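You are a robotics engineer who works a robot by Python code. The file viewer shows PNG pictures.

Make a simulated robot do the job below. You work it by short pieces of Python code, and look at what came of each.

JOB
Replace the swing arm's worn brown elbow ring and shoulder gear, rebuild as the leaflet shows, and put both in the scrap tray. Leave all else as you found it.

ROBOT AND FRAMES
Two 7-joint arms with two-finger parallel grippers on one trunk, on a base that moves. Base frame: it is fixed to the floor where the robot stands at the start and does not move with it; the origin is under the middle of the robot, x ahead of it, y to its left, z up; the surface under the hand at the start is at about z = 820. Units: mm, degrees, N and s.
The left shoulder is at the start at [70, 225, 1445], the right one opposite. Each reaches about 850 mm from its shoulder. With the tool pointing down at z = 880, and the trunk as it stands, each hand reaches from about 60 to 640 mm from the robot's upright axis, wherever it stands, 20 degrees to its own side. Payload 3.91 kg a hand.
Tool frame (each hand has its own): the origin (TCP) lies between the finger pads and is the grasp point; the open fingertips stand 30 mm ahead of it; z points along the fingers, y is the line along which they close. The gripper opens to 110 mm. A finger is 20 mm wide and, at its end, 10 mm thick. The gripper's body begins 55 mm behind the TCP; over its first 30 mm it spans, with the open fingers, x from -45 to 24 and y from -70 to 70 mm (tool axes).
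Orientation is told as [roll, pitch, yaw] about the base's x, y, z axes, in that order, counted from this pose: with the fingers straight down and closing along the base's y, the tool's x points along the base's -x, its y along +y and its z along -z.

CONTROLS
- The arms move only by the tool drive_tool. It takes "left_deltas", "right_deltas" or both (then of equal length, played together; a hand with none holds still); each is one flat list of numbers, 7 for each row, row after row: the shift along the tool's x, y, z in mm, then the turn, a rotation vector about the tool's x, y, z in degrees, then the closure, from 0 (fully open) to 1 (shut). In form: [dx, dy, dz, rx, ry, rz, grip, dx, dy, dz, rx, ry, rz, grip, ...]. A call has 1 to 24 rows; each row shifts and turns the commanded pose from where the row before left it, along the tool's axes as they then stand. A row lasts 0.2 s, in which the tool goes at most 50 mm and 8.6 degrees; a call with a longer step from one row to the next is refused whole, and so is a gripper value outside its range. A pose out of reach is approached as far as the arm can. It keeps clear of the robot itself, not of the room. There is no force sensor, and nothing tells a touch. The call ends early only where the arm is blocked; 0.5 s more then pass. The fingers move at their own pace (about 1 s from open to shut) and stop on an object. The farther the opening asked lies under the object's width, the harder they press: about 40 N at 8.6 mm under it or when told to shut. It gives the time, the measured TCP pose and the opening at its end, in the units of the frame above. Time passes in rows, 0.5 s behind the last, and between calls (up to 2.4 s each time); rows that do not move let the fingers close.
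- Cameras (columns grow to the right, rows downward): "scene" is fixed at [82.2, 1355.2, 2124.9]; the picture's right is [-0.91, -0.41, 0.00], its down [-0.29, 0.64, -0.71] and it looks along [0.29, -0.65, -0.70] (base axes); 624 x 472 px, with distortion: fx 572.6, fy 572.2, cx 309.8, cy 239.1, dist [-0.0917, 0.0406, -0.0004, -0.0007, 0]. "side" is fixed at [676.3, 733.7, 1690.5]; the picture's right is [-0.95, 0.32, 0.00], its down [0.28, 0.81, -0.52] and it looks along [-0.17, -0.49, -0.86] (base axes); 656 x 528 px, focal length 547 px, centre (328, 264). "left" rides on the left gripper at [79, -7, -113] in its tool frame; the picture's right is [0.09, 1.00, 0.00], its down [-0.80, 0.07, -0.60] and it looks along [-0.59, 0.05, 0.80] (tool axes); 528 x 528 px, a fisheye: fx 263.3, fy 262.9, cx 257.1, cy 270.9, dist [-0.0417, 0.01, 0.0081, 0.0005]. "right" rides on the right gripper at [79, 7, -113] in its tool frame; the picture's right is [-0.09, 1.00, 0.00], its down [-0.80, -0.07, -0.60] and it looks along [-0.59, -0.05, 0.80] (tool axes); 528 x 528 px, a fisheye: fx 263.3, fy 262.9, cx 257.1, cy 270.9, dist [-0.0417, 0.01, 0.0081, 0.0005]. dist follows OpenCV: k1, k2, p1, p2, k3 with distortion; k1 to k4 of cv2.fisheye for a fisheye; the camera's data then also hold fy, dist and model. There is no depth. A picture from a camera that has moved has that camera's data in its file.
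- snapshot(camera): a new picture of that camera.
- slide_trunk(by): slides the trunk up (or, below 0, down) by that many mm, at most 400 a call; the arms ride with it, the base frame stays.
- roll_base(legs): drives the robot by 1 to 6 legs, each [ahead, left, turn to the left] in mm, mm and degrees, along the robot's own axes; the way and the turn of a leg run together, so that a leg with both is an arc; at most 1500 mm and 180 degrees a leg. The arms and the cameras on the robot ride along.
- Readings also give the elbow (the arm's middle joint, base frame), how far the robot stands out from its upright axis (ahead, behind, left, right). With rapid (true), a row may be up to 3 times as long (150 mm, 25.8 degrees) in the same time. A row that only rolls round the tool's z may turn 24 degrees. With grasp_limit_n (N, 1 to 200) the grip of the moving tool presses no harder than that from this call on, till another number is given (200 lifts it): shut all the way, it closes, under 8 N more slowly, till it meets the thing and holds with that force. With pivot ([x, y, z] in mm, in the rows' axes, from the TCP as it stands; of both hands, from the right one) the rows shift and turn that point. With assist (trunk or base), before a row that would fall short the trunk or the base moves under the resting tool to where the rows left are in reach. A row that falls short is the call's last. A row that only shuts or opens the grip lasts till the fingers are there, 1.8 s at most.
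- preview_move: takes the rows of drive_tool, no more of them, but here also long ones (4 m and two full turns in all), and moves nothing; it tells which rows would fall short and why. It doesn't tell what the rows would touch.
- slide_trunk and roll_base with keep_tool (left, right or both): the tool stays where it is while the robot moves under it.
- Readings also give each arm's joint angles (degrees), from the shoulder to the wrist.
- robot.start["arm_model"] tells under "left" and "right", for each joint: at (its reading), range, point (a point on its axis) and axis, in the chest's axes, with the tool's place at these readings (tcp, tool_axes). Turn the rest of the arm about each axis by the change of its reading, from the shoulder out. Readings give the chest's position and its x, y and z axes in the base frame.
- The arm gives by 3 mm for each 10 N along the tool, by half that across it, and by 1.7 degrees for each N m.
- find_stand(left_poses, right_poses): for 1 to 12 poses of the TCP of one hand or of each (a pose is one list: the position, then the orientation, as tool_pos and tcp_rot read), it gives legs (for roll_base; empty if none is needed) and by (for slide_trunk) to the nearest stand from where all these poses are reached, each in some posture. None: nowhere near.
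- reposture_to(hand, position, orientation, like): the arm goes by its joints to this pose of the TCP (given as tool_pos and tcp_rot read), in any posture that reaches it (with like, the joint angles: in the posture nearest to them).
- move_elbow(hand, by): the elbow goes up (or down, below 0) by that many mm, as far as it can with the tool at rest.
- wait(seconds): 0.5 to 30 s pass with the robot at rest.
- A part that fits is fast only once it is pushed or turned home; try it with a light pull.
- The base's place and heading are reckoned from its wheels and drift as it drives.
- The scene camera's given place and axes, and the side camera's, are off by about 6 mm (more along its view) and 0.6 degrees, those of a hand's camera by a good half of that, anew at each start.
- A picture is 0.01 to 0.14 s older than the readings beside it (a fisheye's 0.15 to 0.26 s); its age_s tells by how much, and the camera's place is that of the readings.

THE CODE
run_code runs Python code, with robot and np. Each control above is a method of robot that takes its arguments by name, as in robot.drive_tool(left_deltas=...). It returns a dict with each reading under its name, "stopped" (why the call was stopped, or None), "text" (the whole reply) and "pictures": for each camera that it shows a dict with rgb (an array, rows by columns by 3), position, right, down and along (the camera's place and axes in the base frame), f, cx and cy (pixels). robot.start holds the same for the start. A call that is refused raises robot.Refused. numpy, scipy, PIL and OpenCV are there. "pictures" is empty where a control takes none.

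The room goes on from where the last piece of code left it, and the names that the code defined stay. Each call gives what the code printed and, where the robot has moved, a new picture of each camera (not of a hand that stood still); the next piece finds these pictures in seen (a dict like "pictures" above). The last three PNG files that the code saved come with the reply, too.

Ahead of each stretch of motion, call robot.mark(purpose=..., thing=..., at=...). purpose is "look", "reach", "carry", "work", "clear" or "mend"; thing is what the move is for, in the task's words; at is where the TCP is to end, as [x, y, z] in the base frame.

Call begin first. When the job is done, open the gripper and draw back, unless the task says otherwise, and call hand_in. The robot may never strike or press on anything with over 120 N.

Request:
begin()

```text
The code runs in /workdir/runs/start0.
t: 0.0
left_tool_pos: [434.8, 425.1, 1071.7]
left_tcp_rot: [-0.1, 0.1, 0.1]
left_grip_width: 109.7
left_joint angles: [5.8, 13.2, 16.9, 100.3, 29.6, -112.4, -46.2]
left_elbow: [119.4, 301.5, 1157.9]
right_tool_pos: [444.0, -10.0, 1088.3]
right_tcp_rot: [-0.1, 0.2, 0.0]
right_grip_width: 110.2
right_joint angles: [11.5, -6.5, -29.4, 99.9, 0.0, -112.9, 30.0]
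right_elbow: [144.7, -181.1, 1155.7]
trunk travel left (down, up): [-940.0, 0.0]
robot x, y, heading: [2.8, -2.6, -0.2]
stands out: [494.0, 265.0, 494.0, 284.0]
chest position: [5.6, 2.5, 1445.6]
chest axes: [[1.0, 0.0, -0.0032], [0.0, 1.0, -0.0014], [0.0032, 0.0014, 1.0]]
at 0 s; pictures: scene, right, left, side
```

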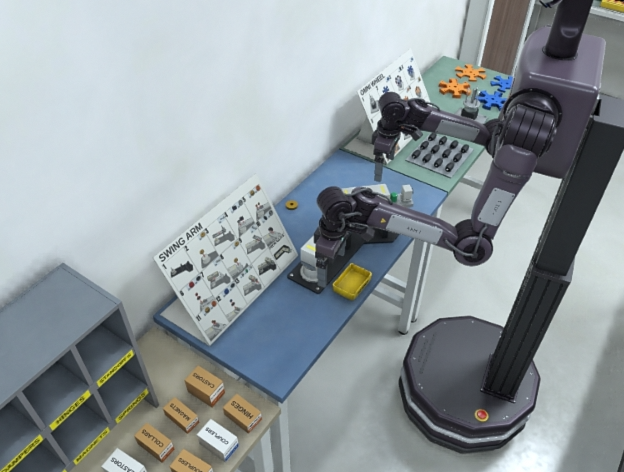

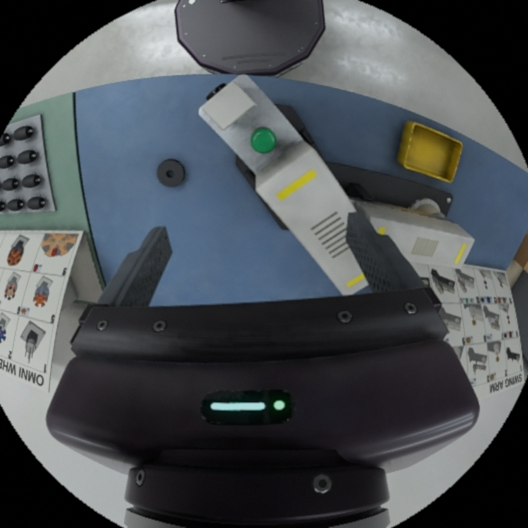

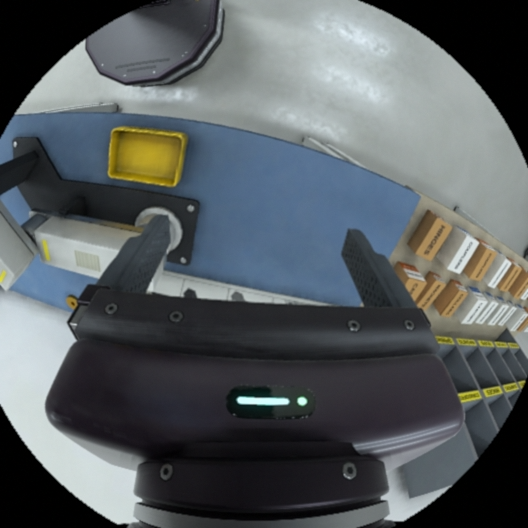

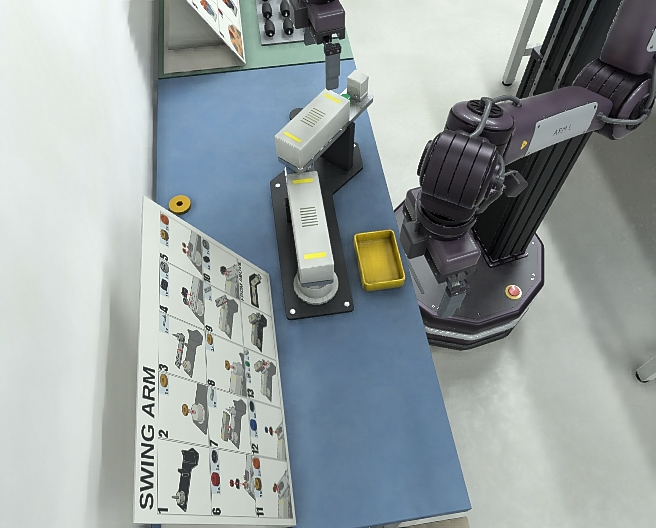

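```python
import os, cv2
from PIL import Image
print(os.getcwd(), os.listdir('.'))
print(robot.start.keys())
P=robot.start['pictures']
for k,v in P.items():
    print(k,{a:(b if a!='rgb' else b.shape) for a,b in v.items()})
print(robot.start['arm_model'])
def crop(img,box,s,name):
    im=Image.fromarray(img).crop(box)
    im=im.resize((int(im.width*s),int(im.height*s)),Image.LANCZOS); im.save(name); return im
crop(P['side']['rgb'],(125,190,305,528),4,'a.png').rotate(-90,expand=True).save('a.png')
crop(P['scene']['rgb'],(145,165,305,350),6,'b.png')
crop(P['side']['rgb'],(240,50,420,330),4,'c.png')
```

```text
/workdir/runs/start0 ['now.json', '.link', '.new', '.mark', '.shown', 'printed.txt', 'pics']
dict_keys(['stopped', 'text', 't', 'left_tool_pos', 'left_tcp_rot', 'left_grip_width', 'left_joint angles', 'left_elbow', 'right_tool_pos', 'right_tcp_rot', 'right_grip_width', 'right_joint angles', 'right_elbow', 'trunk travel left (down, up)', 'robot x, y, heading', 'stands out', 'chest position', 'chest axes', 'pictures', 'arm_model'])
scene {'position': array([  82.2, 1355.2, 2124.9]), 'right': array([-0.9103, -0.414 ,  0.    ]), 'down': array([-0.2917,  0.6414, -0.7096]), 'along': array([ 0.2938, -0.6459, -0.7046]), 'f': 572.6, 'cx': 309.8, 'cy': 239.1, 'fy': 572.2, 'dist': array([-0.0917,  0.0406, -0.0004, -0.0007,  0.    ]), 'model': 'radial', 'age_s': 0.104, 'rgb': (472, 624, 3)}
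right {'position': array([ 365.8,   -4.7, 1202.3]), 'right': array([ 8.810e-02,  9.961e-01, -9.000e-04]), 'down': array([ 0.8029, -0.0704,  0.5919]), 'along': array([ 0.5896, -0.0529, -0.806 ]), 'f': 263.3, 'cx': 257.1, 'cy': 270.9, 'fy': 262.9, 'dist': array([-0.0417,  0.01  ,  0.0081,  0.0005]), 'model': 'fisheye', 'age_s': 0.248, 'rgb': (528, 528, 3)}
left {'position': array([ 356.3,  417.3, 1182.8]), 'right': array([-8.690e-02,  9.962e-01, -2.000e-04]), 'down': array([0.8018, 0.0701, 0.5935]), 'along': array([ 0.5913,  0.0514, -0.8049]), 'f': 263.3, 'cx': 257.1, 'cy': 270.9, 'fy': 262.9, 'dist': array([-0.0417,  0.01  ,  0.0081,  0.0005]), 'model': 'fisheye', 'age_s': 0.161, 'rgb': (528, 528, 3)}
side {'position': array([ 676.3,  733.7, 1690.5]), 'right': array([-0.9468,  0.322 ,  0.    ]), 'down': array([ 0.2758,  0.8111, -0.5159]), 'along': array([-0.1661, -0.4884, -0.8567]), 'f': 546.8, 'cx': 328.0, 'cy': 264.0, 'age_s': 0.109, 'rgb': (528, 656, 3)}
{'left': {'at': [5.8, 13.22, 16.93, 100.34, 29.6, -112.44, -46.19], 'range': [[-66.0, 170.0], [-23.0, 147.0], [-147.0, 147.0], [2.0, 144.0], [-84.0, 84.0], [-115.0, 115.0], [-172.0, 172.0]], 'point': [[65.4, 152.9, 0.6], [65.4, 222.9, 0.7], [74.5, 243.6, -86.4], [114.7, 297.6, -286.3], [379.7, 370.8, -208.6], [427.6, 420.8, -179.6], [427.9, 420.9, -234.6]], 'axis': [[0.0, -1.0, -0.0014], [0.9946, -0.0001, 0.1041], [-0.1014, -0.2302, 0.9679], [0.3124, -0.931, -0.1887], [-0.2692, -0.2772, 0.9223], [0.7216, -0.6923, 0.0026], [-0.0055, -0.002, 1.0]], 'slides': [False, False, False, False, False, False, False], 'tcp': [428.6, 421.1, -369.6], 'tool_axes': [[-1.0, 0.0, -0.0055], [0.0, 1.0, 0.002], [0.0055, 0.002, -1.0]]}, 'right': {'at': [11.46, -6.51, -29.35, 99.88, -0.04, -112.91, 30.03], 'range': [[-66.0, 170.0], [-23.0, 147.0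], [-147.0, 147.0], [2.0, 144.0], [-84.0, 84.0], [-115.0, 115.0], [-172.0, 172.0]], 'point': [[65.4, -157.1, 0.2], [65.4, -227.1, 0.1], [83.5, -216.8, -87.5], [142.4, -182.9, -287.2], [376.0, -47.9, -193.1], [435.6, -13.4, -163.5], [435.9, -13.3, -218.5]], 'axis': [[0.0, -1.0, -0.0014], [-0.9794, 0.0003, -0.2018], [0.2005, 0.1148, -0.9729], [0.5, -0.866, 0.0008], [0.3421, 0.1967, -0.9189], [0.5005, -0.8657, 0.0011], [0.0055, 0.0019, -1.0]], 'slides': [False, False, False, False, False, False, False], 'tcp': [436.7, -13.1, -353.5], 'tool_axes': [[-1.0, -0.0001, -0.0055], [-0.0001, 1.0, 0.0019], [0.0055, 0.0019, -1.0]]}}
at 0 s; pictures: a.png, b.png, c.png
```

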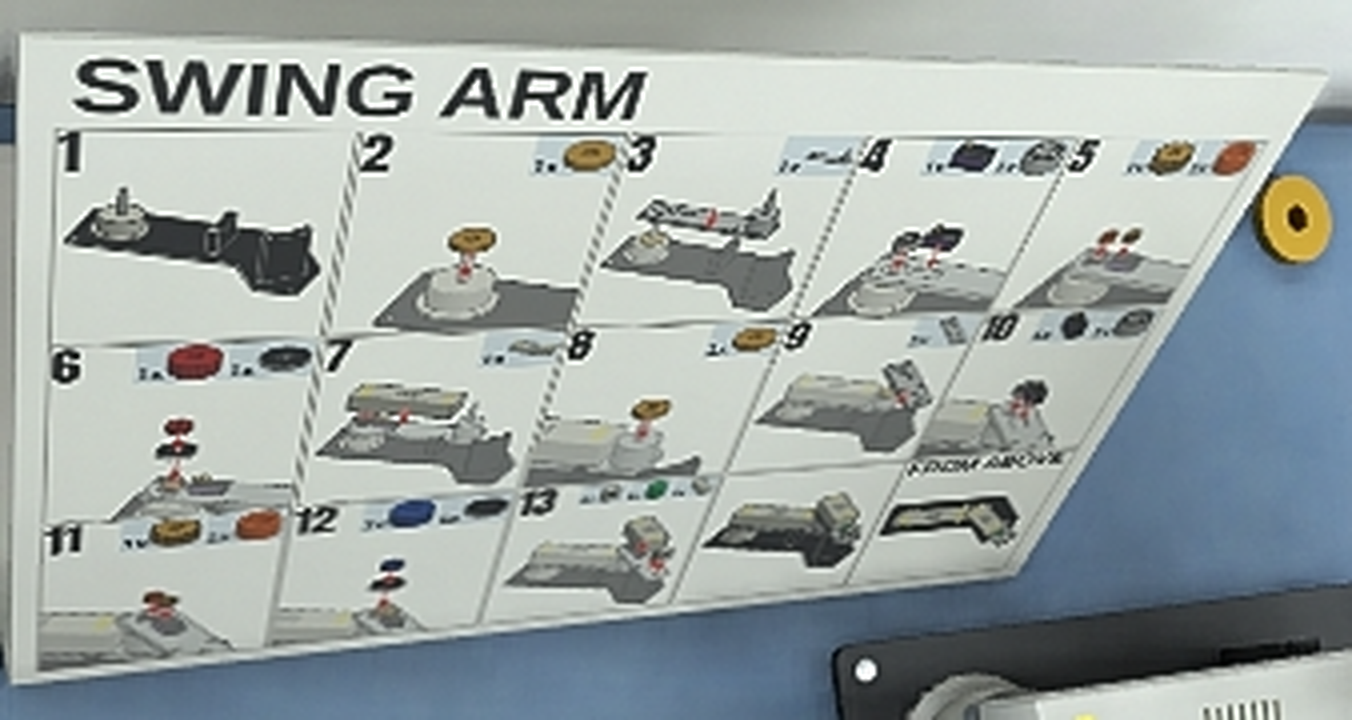

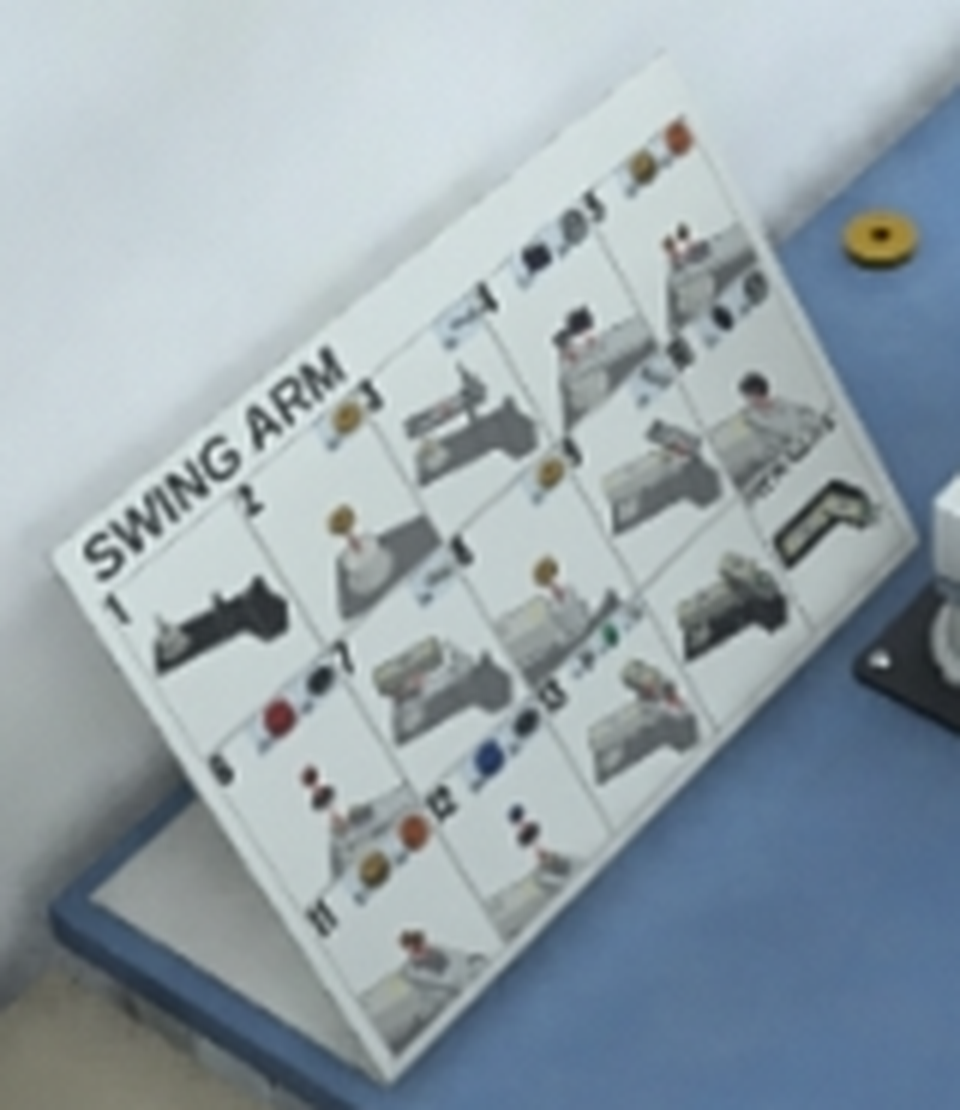

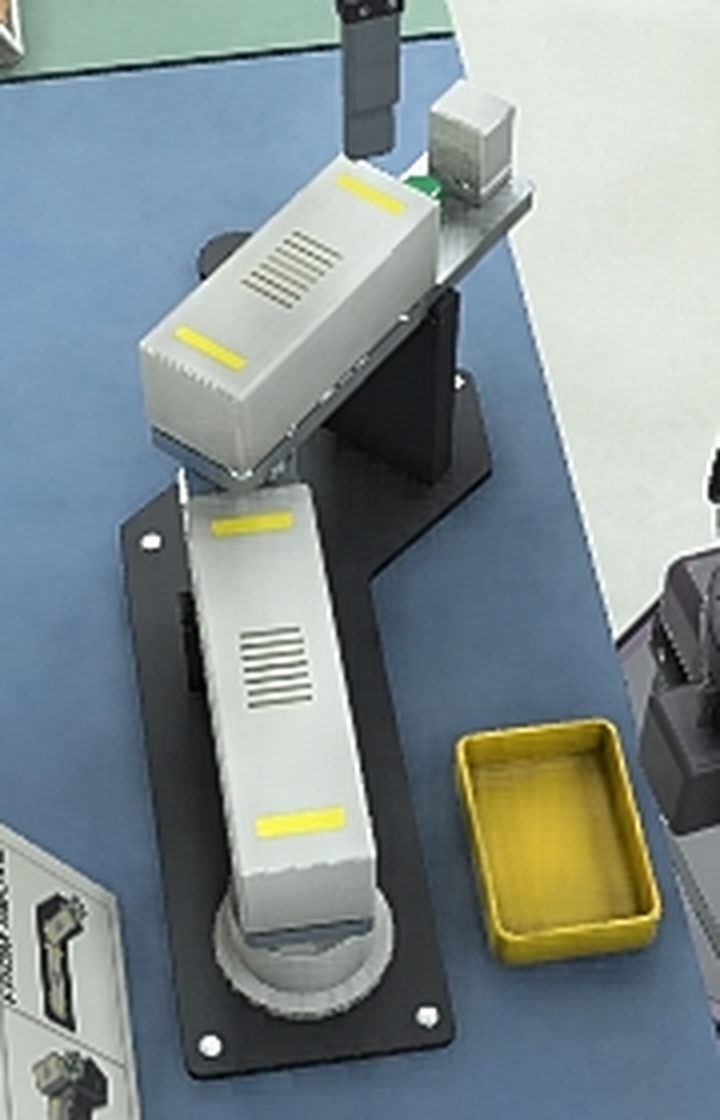

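```python
from scipy.spatial.transform import Rotation as Rot
from scipy.optimize import least_squares
def Rc(c): return np.array([c['right'],c['down'],c['along']])
def proj(c,X):
    X=np.atleast_2d(np.array(X,float)); q=(X-c['position'])@Rc(c).T
    f=c['f']; fy=c.get('fy',f); m=c.get('model',None)
    if m=='fisheye':
        r=np.hypot(q[:,0],q[:,1]); th=np.arctan2(r,q[:,2]); k=c['dist']
        td=th*(1+k[0]*th**2+k[1]*th**4+k[2]*th**6+k[3]*th**8)
        s=td/np.maximum(r,1e-9); x=q[:,0]*s; y=q[:,1]*s
    else:
        x=q[:,0]/q[:,2]; y=q[:,1]/q[:,2]
        if m=='radial':
            k1,k2,p1,p2,k3=c['dist']; r2=x*x+y*y; d=1+k1*r2+k2*r2**2+k3*r2**3
            x,y=x*d+2*p1*x*y+p2*(r2+2*x*x), y*d+p1*(r2+2*y*y)+2*p2*x*y
    return np.stack([c['cx']+f*x,c['cy']+fy*y],1)
def ray(c,uv):
    u,v=uv; f=c['f']; fy=c.get('fy',f); m=c.get('model',None)
    x=(u-c['cx'])/f; y=(v-c['cy'])/fy
    if m=='fisheye':
        td=np.hypot(x,y); th=td; k=c['dist']
        for i in range(30): th=td/(1+k[0]*th**2+k[1]*th**4+k[2]*th**6+k[3]*th**8)
        q=np.array([x/max(td,1e-9)*np.sin(th),y/max(td,1e-9)*np.sin(th),np.cos(th)])
    else:
        if m=='radial':
            p=cv2.undistortPoints(np.array([[[u,v]]],float),np.array([[f,0,c['cx']],[0,fy,c['cy']],[0,0,1]]),np.array(c['dist']))[0,0]; x,y=p
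        q=np.array([x,y,1.]); q/=np.linalg.norm(q)
    d=q@Rc(c); return d/np.linalg.norm(d)
def onz(c,uv,z):
    d=ray(c,uv); return c['position']+d*(z-c['position'][2])/d[2]
def tri(obs):
    A=np.zeros((3,3)); b=np.zeros(3)
    for c,uv in obs:
        d=ray(c,uv); M=np.eye(3)-np.outer(d,d); A+=M; b+=M@c['position']
    X=np.linalg.solve(A,b)
    return X,[np.round(proj(c,X)[0]-uv,1) for c,uv in obs]
def planeview(c,O,ex,ey,w,h,s):
    # O top-left, ex, ey unit vectors, w,h in mm, s px/mm
    U,V=np.meshgrid(np.arange(int(w*s))/s,np.arange(int(h*s))/s)
    X=np.array(O)+U.reshape(-1,1)*np.array(ex)+V.reshape(-1,1)*np.array(ey)
    p=proj(c,X).astype(np.float32)
    return cv2.remap(c['rgb'],p[:,0].reshape(U.shape),p[:,1].reshape(U.shape),cv2.INTER_CUBIC)
np.set_printoptions(precision=1,suppress=True)
S0=P
# leaflet corners
sd=P['side']; sc=P['scene']
def a2s(x,y): return (125+y/4-0.5+0*0, 528-x/4-0.5)
side_c=[a2s(22,33),a2s(1327,72),a2s(1015,575),a2s(10,685)]
scene_c=[(145+x/6-.5,165+y/6-.5) for x,y in [(50,555),(660,52),(918,540),(388,1085)]]
LC=[]
for a,b in zip(side_c,scene_c):
    X,e=tri([(sd,a),(sc,b)]); LC.append(X); print(a,b,X,e)
LC=np.array(LC)
H=cv2.getPerspectiveTransform(np.float32([[0,0],[1600,0],[1600,1130],[0,1130]]),np.float32(side_c))
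im=cv2.warpPerspective(sd['rgb'],H,(1600,1130),flags=cv2.INTER_LANCZOS4|cv2.WARP_INVERSE_MAP)
Image.fromarray(im).save('a.png')
crop(P['right']['rgb'],(140,60,528,400),3,'b.png')
crop(P['left']['rgb'],(0,100,300,340),4,'c.png')
```

```text
(132.75, 522.0) (152.83333333333334, 257.0) [ 849.   614.8 1077.9] [array([-3.9,  5.7]), array([ 2.4, -0.4])]
(142.5, 195.75) (254.5, 173.16666666666666) [ 768.3  222.  1098. ] [array([-0.1,  6.4]), array([ 1.7, -2.4])]
(268.25, 273.75) (297.5, 254.5) [623.6 241.9 837.5] [array([-0.8,  5.1]), array([ 2.1, -2.1])]
(295.75, 525.0) (209.16666666666669, 345.33333333333337) [698.7 645.2 824.2] [array([-2.5,  5.8]), array([ 2.8, -1. ])]
at 0 s; pictures: a.png, b.png, c.png
```

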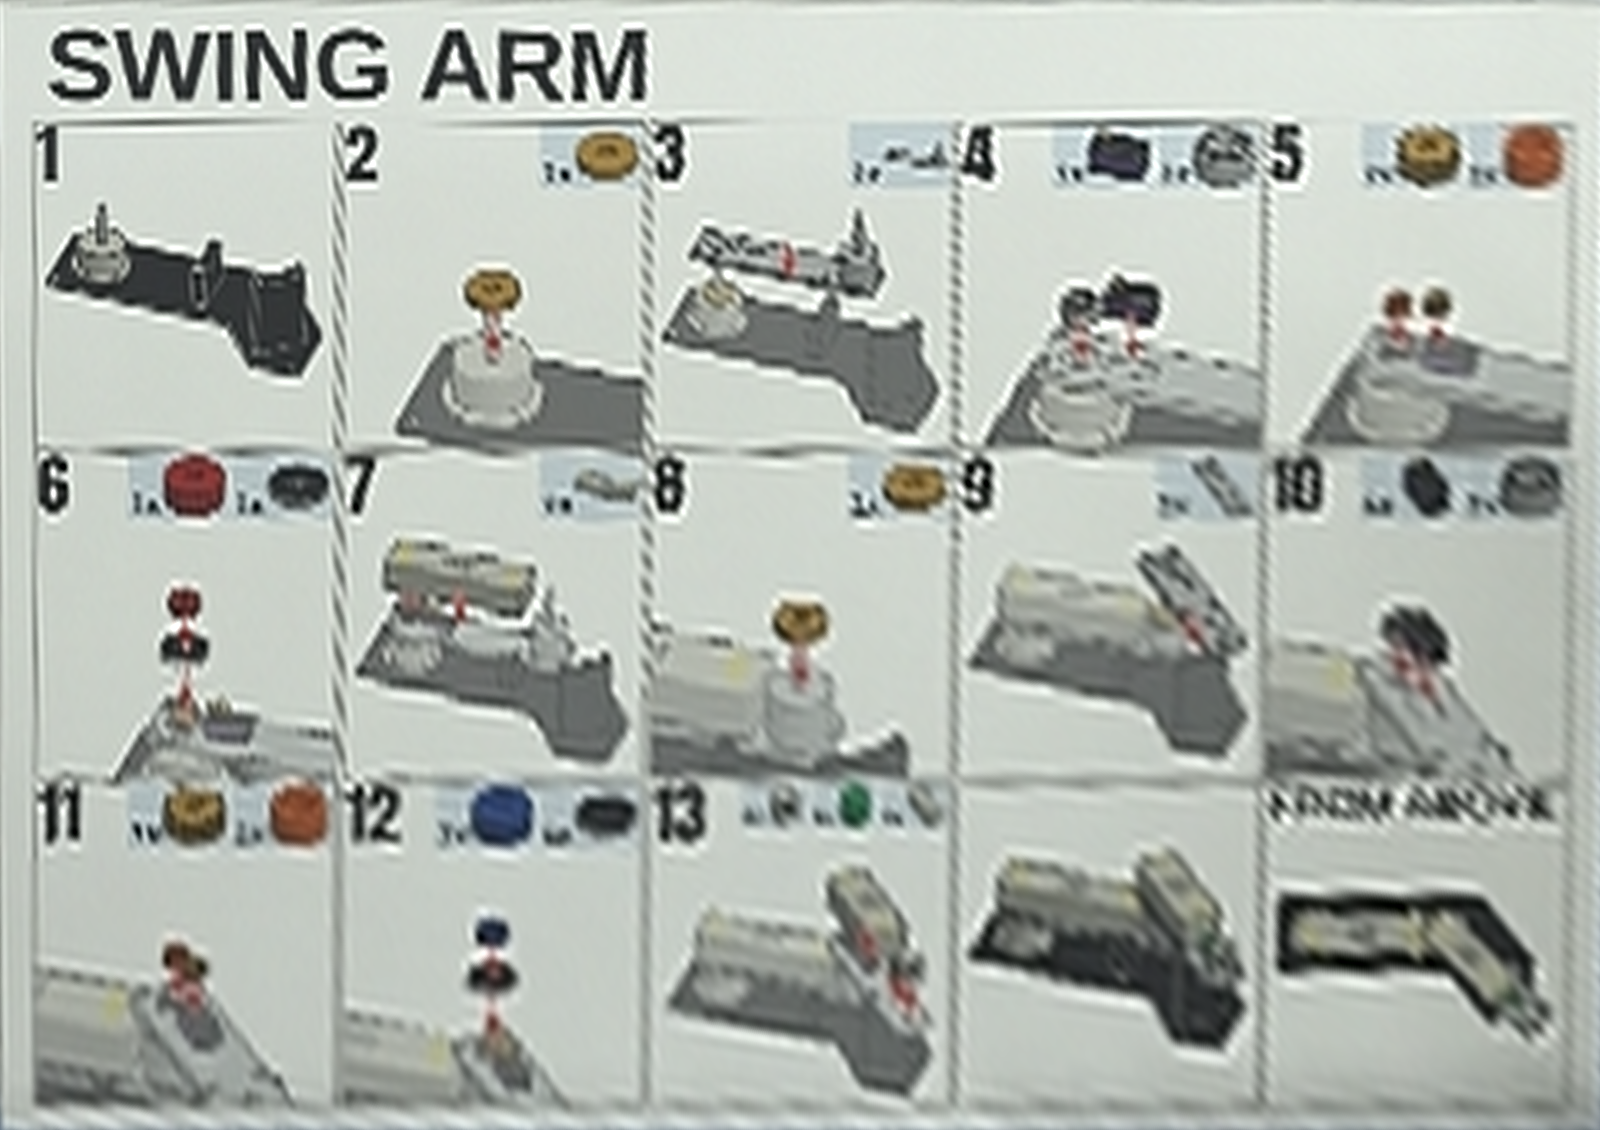

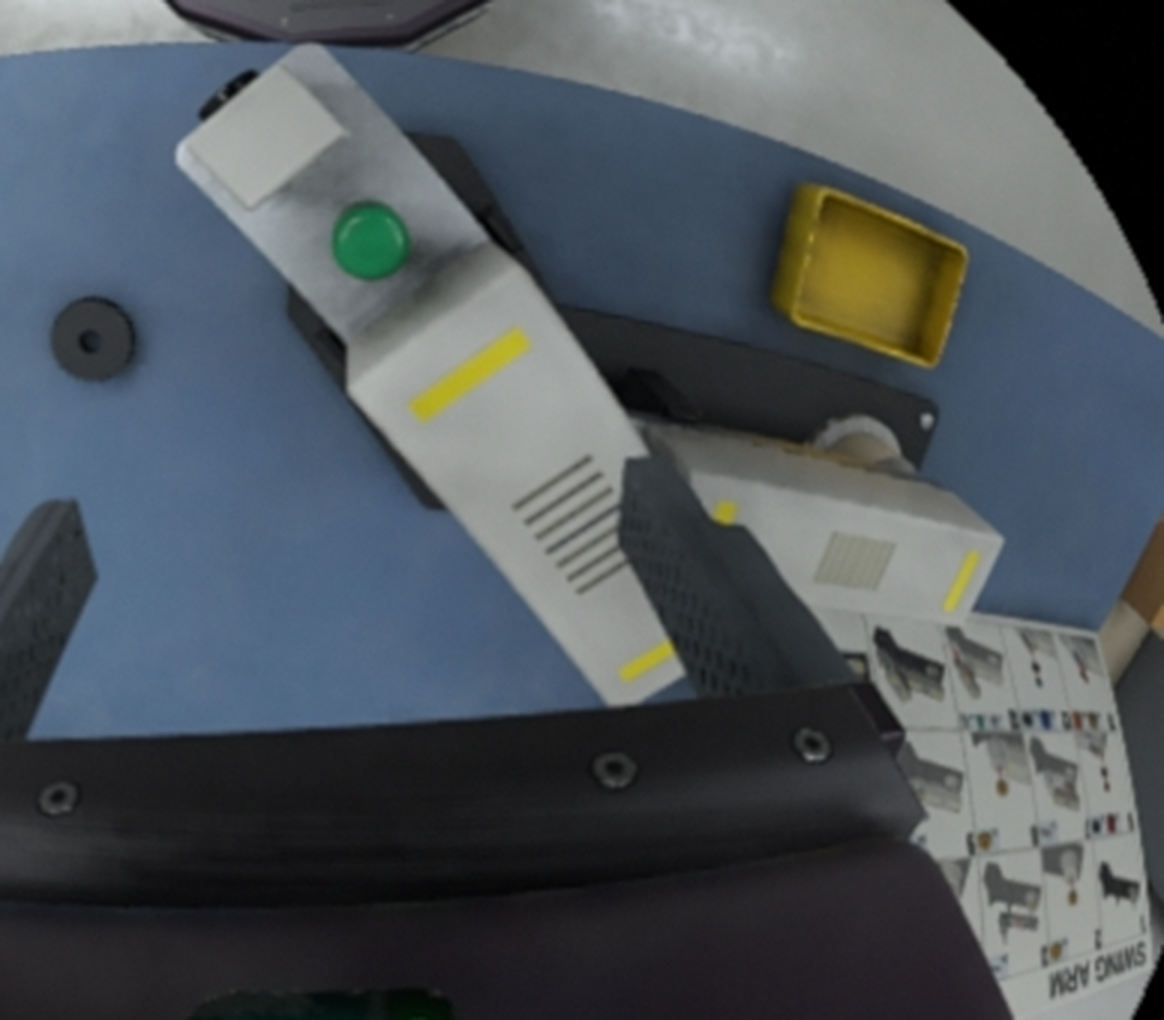

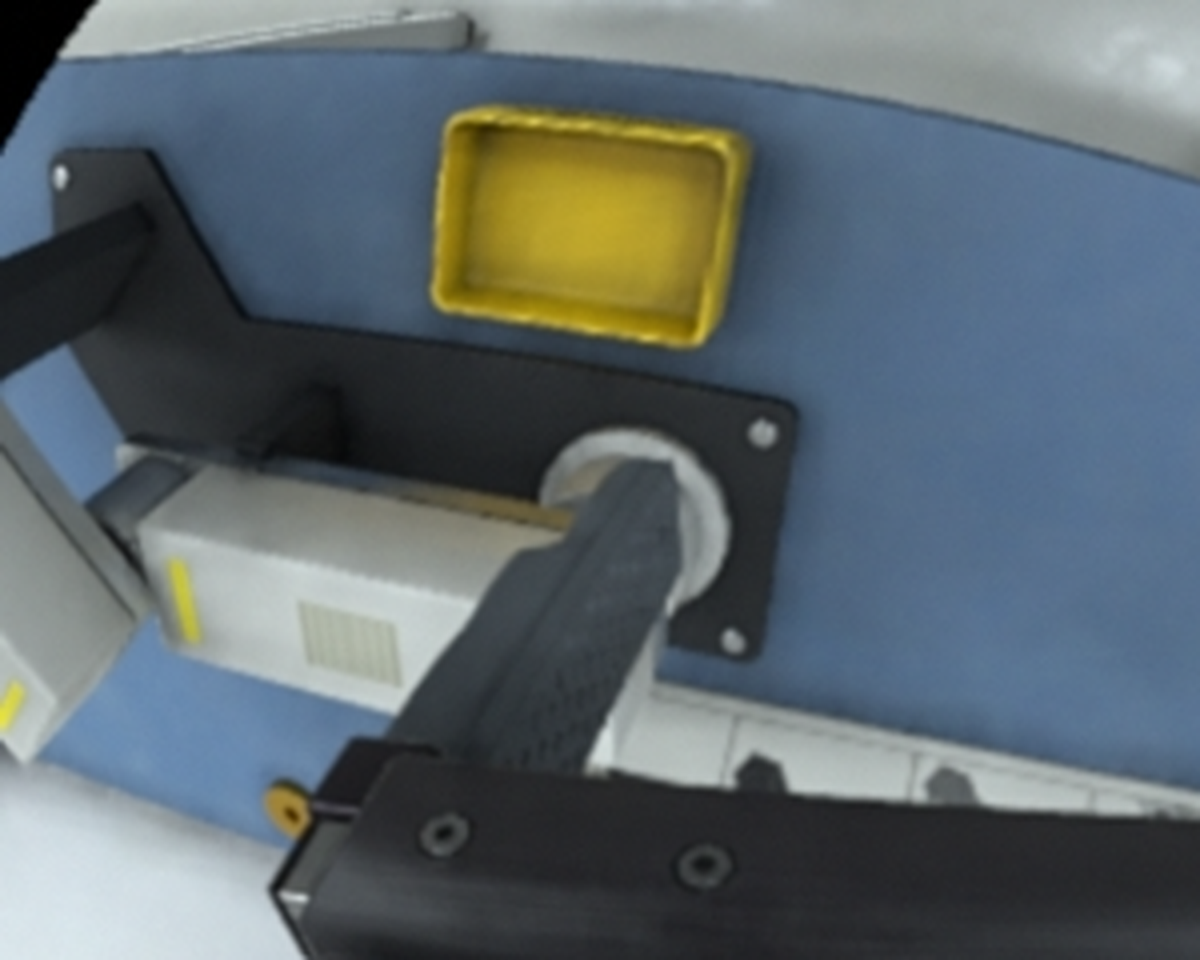

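```python
from PIL import ImageDraw
def zoom(img,box,s,name=None,gain=1.0,gamma=1.0,pts=None,step=10,lines=None):
    if isinstance(img,dict): img=img['rgb']
    x0,y0,x1,y1=box
    a=img[max(y0,0):y1,max(x0,0):x1].astype(float)/255
    a=(np.clip(a*gain,0,1)**gamma*255).astype(np.uint8)
    im=Image.fromarray(a).resize((int((x1-x0)*s),int((y1-y0)*s)),Image.BICUBIC)
    d=ImageDraw.Draw(im)
    for x in range((x0+step-1)//step*step,x1,step):
        X=(x-x0+.5)*s; d.line([(X,0),(X,8)],fill=(255,0,0)); d.text((X+2,8),str(x),fill=(255,0,0))
    for y in range((y0+step-1)//step*step,y1,step):
        Y=(y-y0+.5)*s; d.line([(0,Y),(8,Y)],fill=(255,0,0)); d.text((10,Y-5),str(y),fill=(255,0,0))
    if pts is not None:
        for u,v in pts:
            X=(u-x0+.5)*s; Y=(v-y0+.5)*s; d.ellipse([X-2,Y-2,X+2,Y+2],fill=(255,0,255))
    if lines is not None:
        for L in lines:
            d.line([((u-x0+.5)*s,(v-y0+.5)*s) for u,v in L],fill=(255,0,255),width=1)
    if name: im.save(name)
    return im
def avg(cam,n=4):
    ps=[robot.snapshot(camera=cam)['pictures'][cam] for i in range(n)]
    c=dict(ps[-1]); c['rgb']=np.mean([p['rgb'].astype(float) for p in ps],0).round().astype(np.uint8); return c
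A0={k:avg(k,4) for k in ['scene','side','left','right']}
for k in A0: print(k,A0[k]['position'],A0[k]['along'])
zoom(A0['scene'],(275,170,425,310),8,'a.png',gamma=0.8)
zoom(A0['side'],(260,60,390,200),8,'b.png',gamma=0.8)
zoom(A0['side'],(260,180,415,325),8,'c.png',gamma=0.8)
```

```text
scene [  82.2 1355.2 2124.9] [ 0.3 -0.6 -0.7]
side [ 676.3  733.7 1690.5] [-0.2 -0.5 -0.9]
left [ 356.3  417.3 1182.8] [ 0.6  0.1 -0.8]
right [ 365.8   -4.7 1202.3] [ 0.6 -0.1 -0.8]
at 0 s; pictures: a.png, b.png, c.png
```

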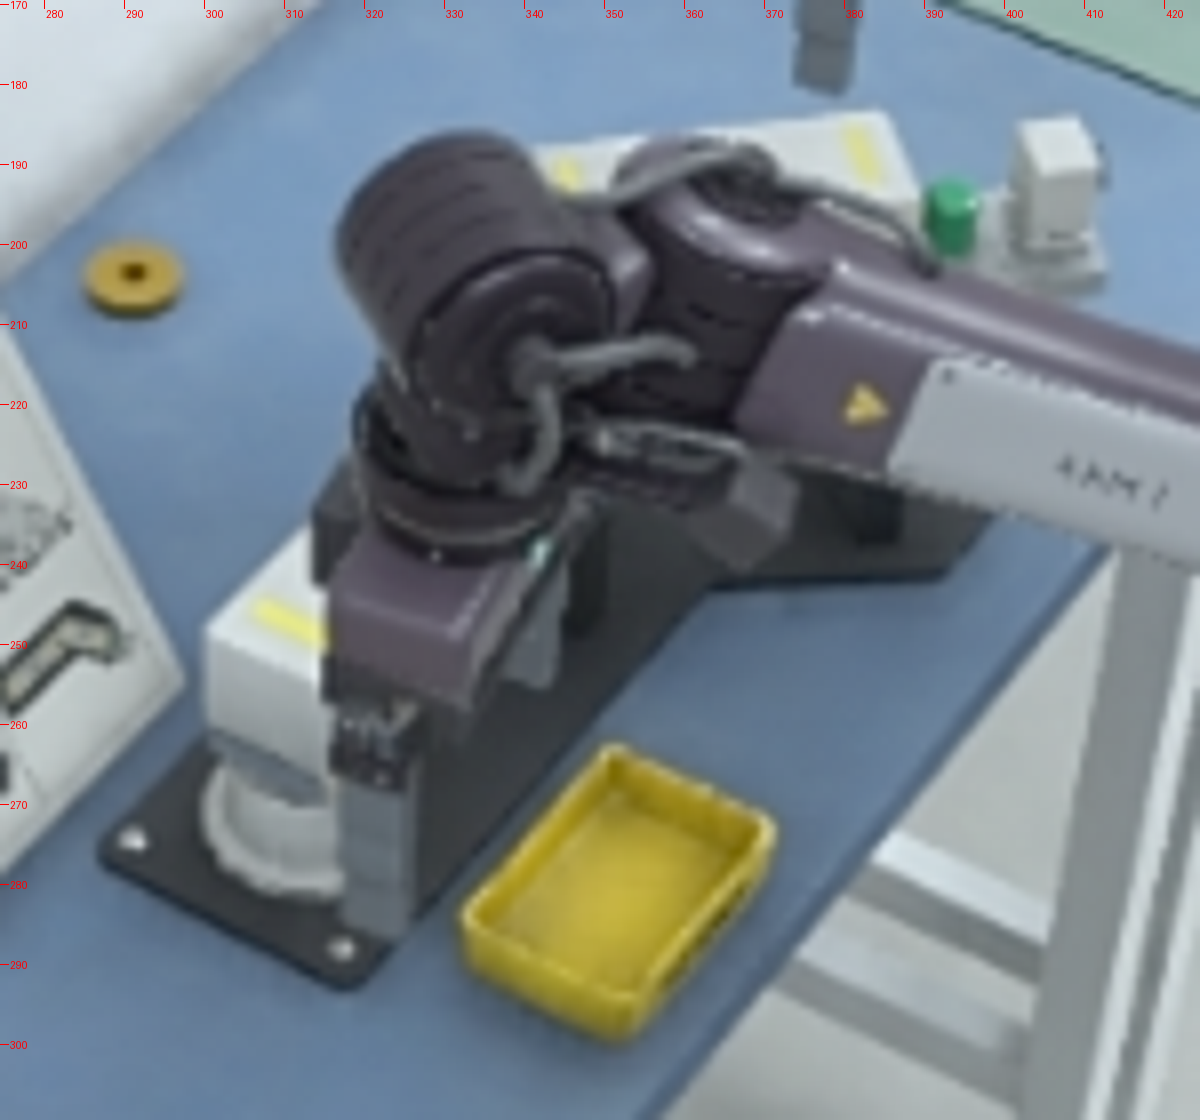

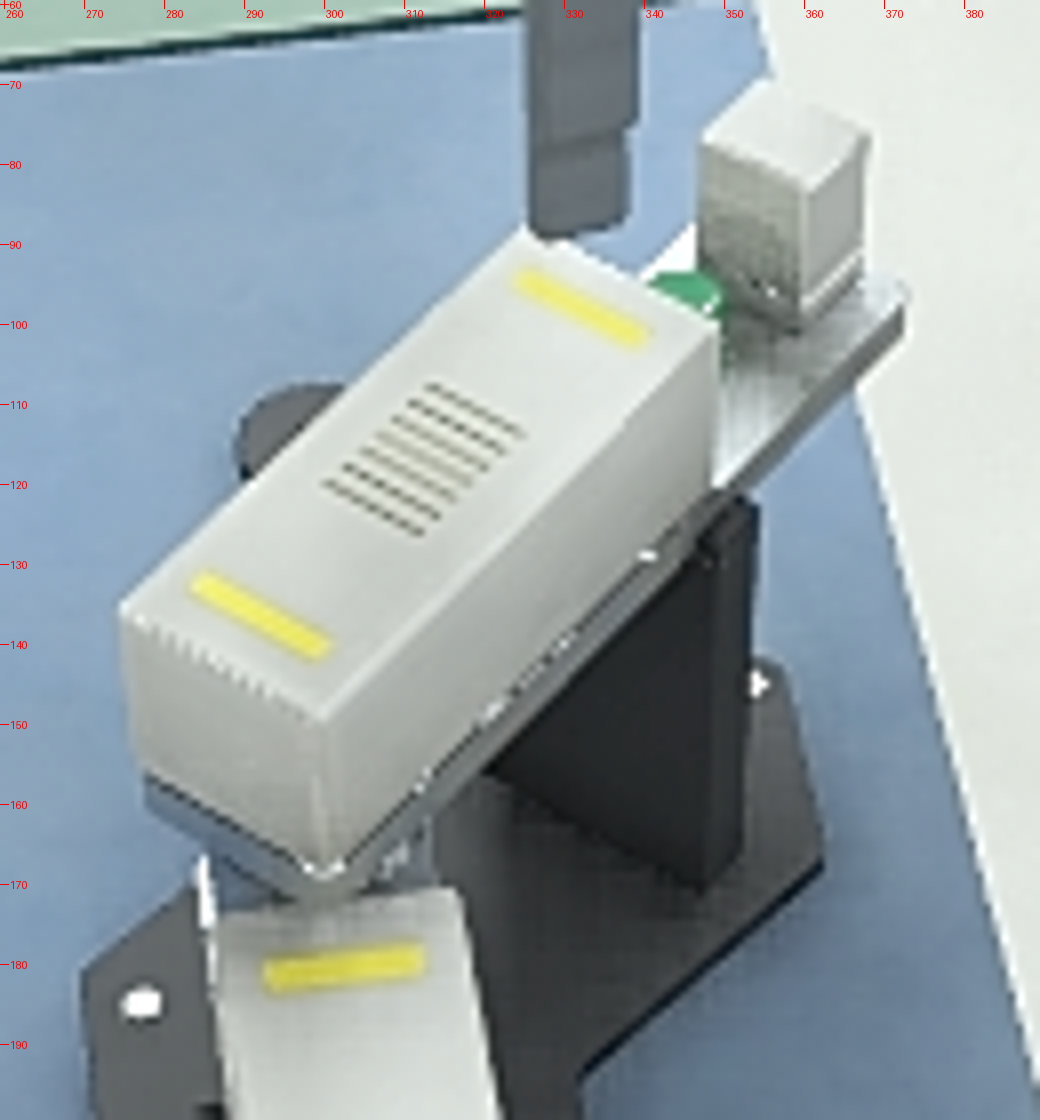

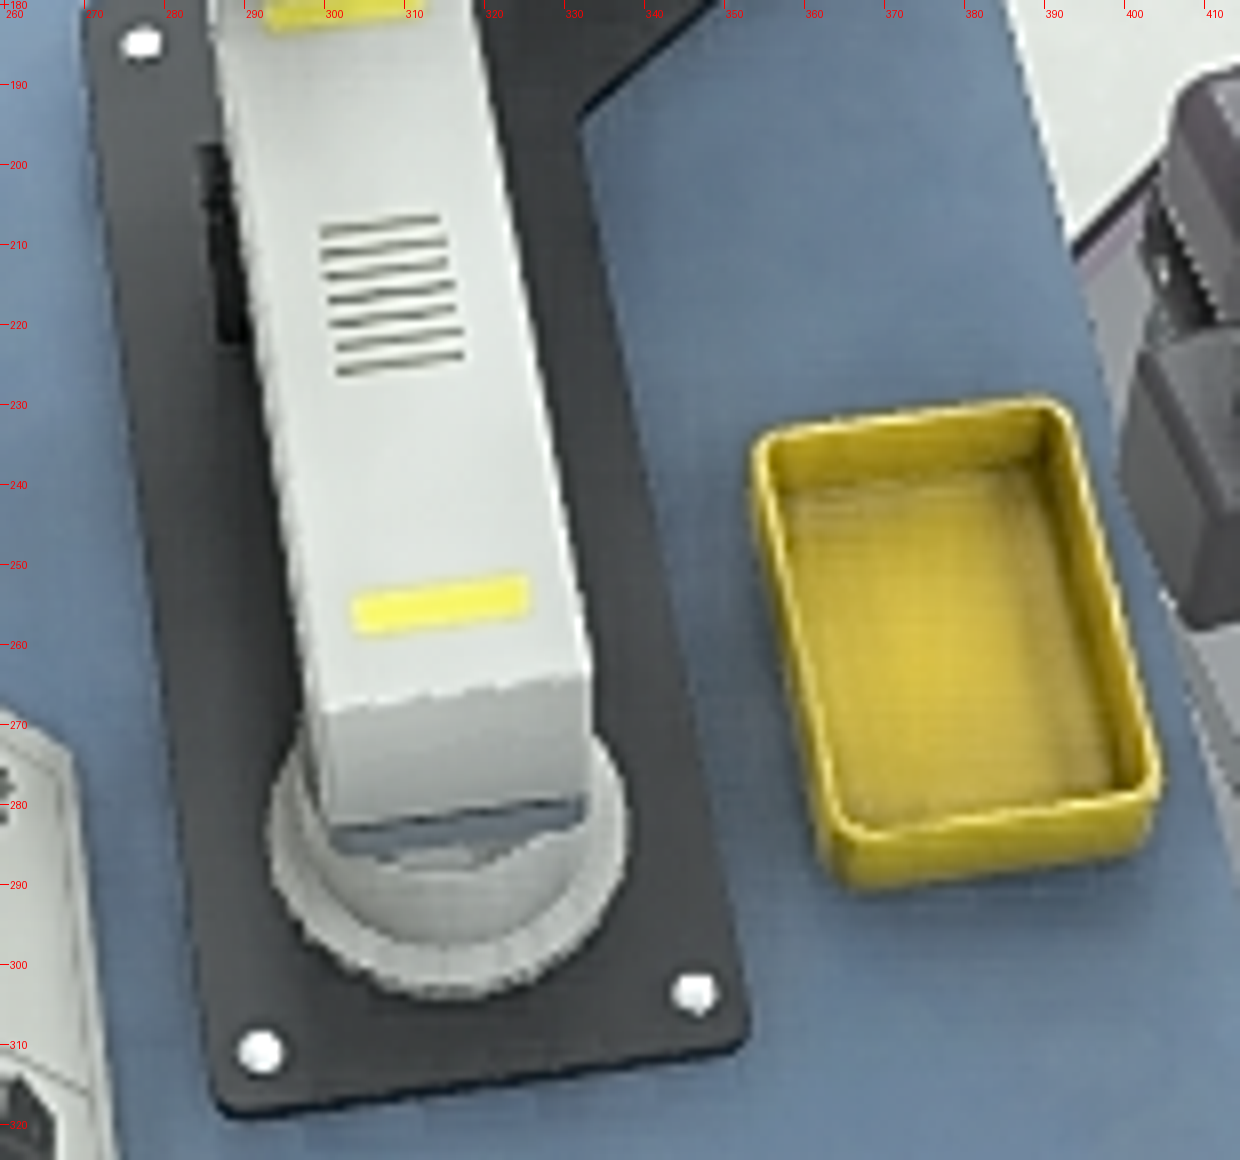

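```python
zoom(A0['right'],(150,65,380,305),5,'a.png',gamma=0.8)
zoom(A0['right'],(350,110,490,290),7,'b.png',gamma=0.8)
zoom(A0['left'],(0,115,210,320),6,'c.png',gamma=0.7)
```

```text
at 0 s; pictures: a.png, b.png, c.png
```

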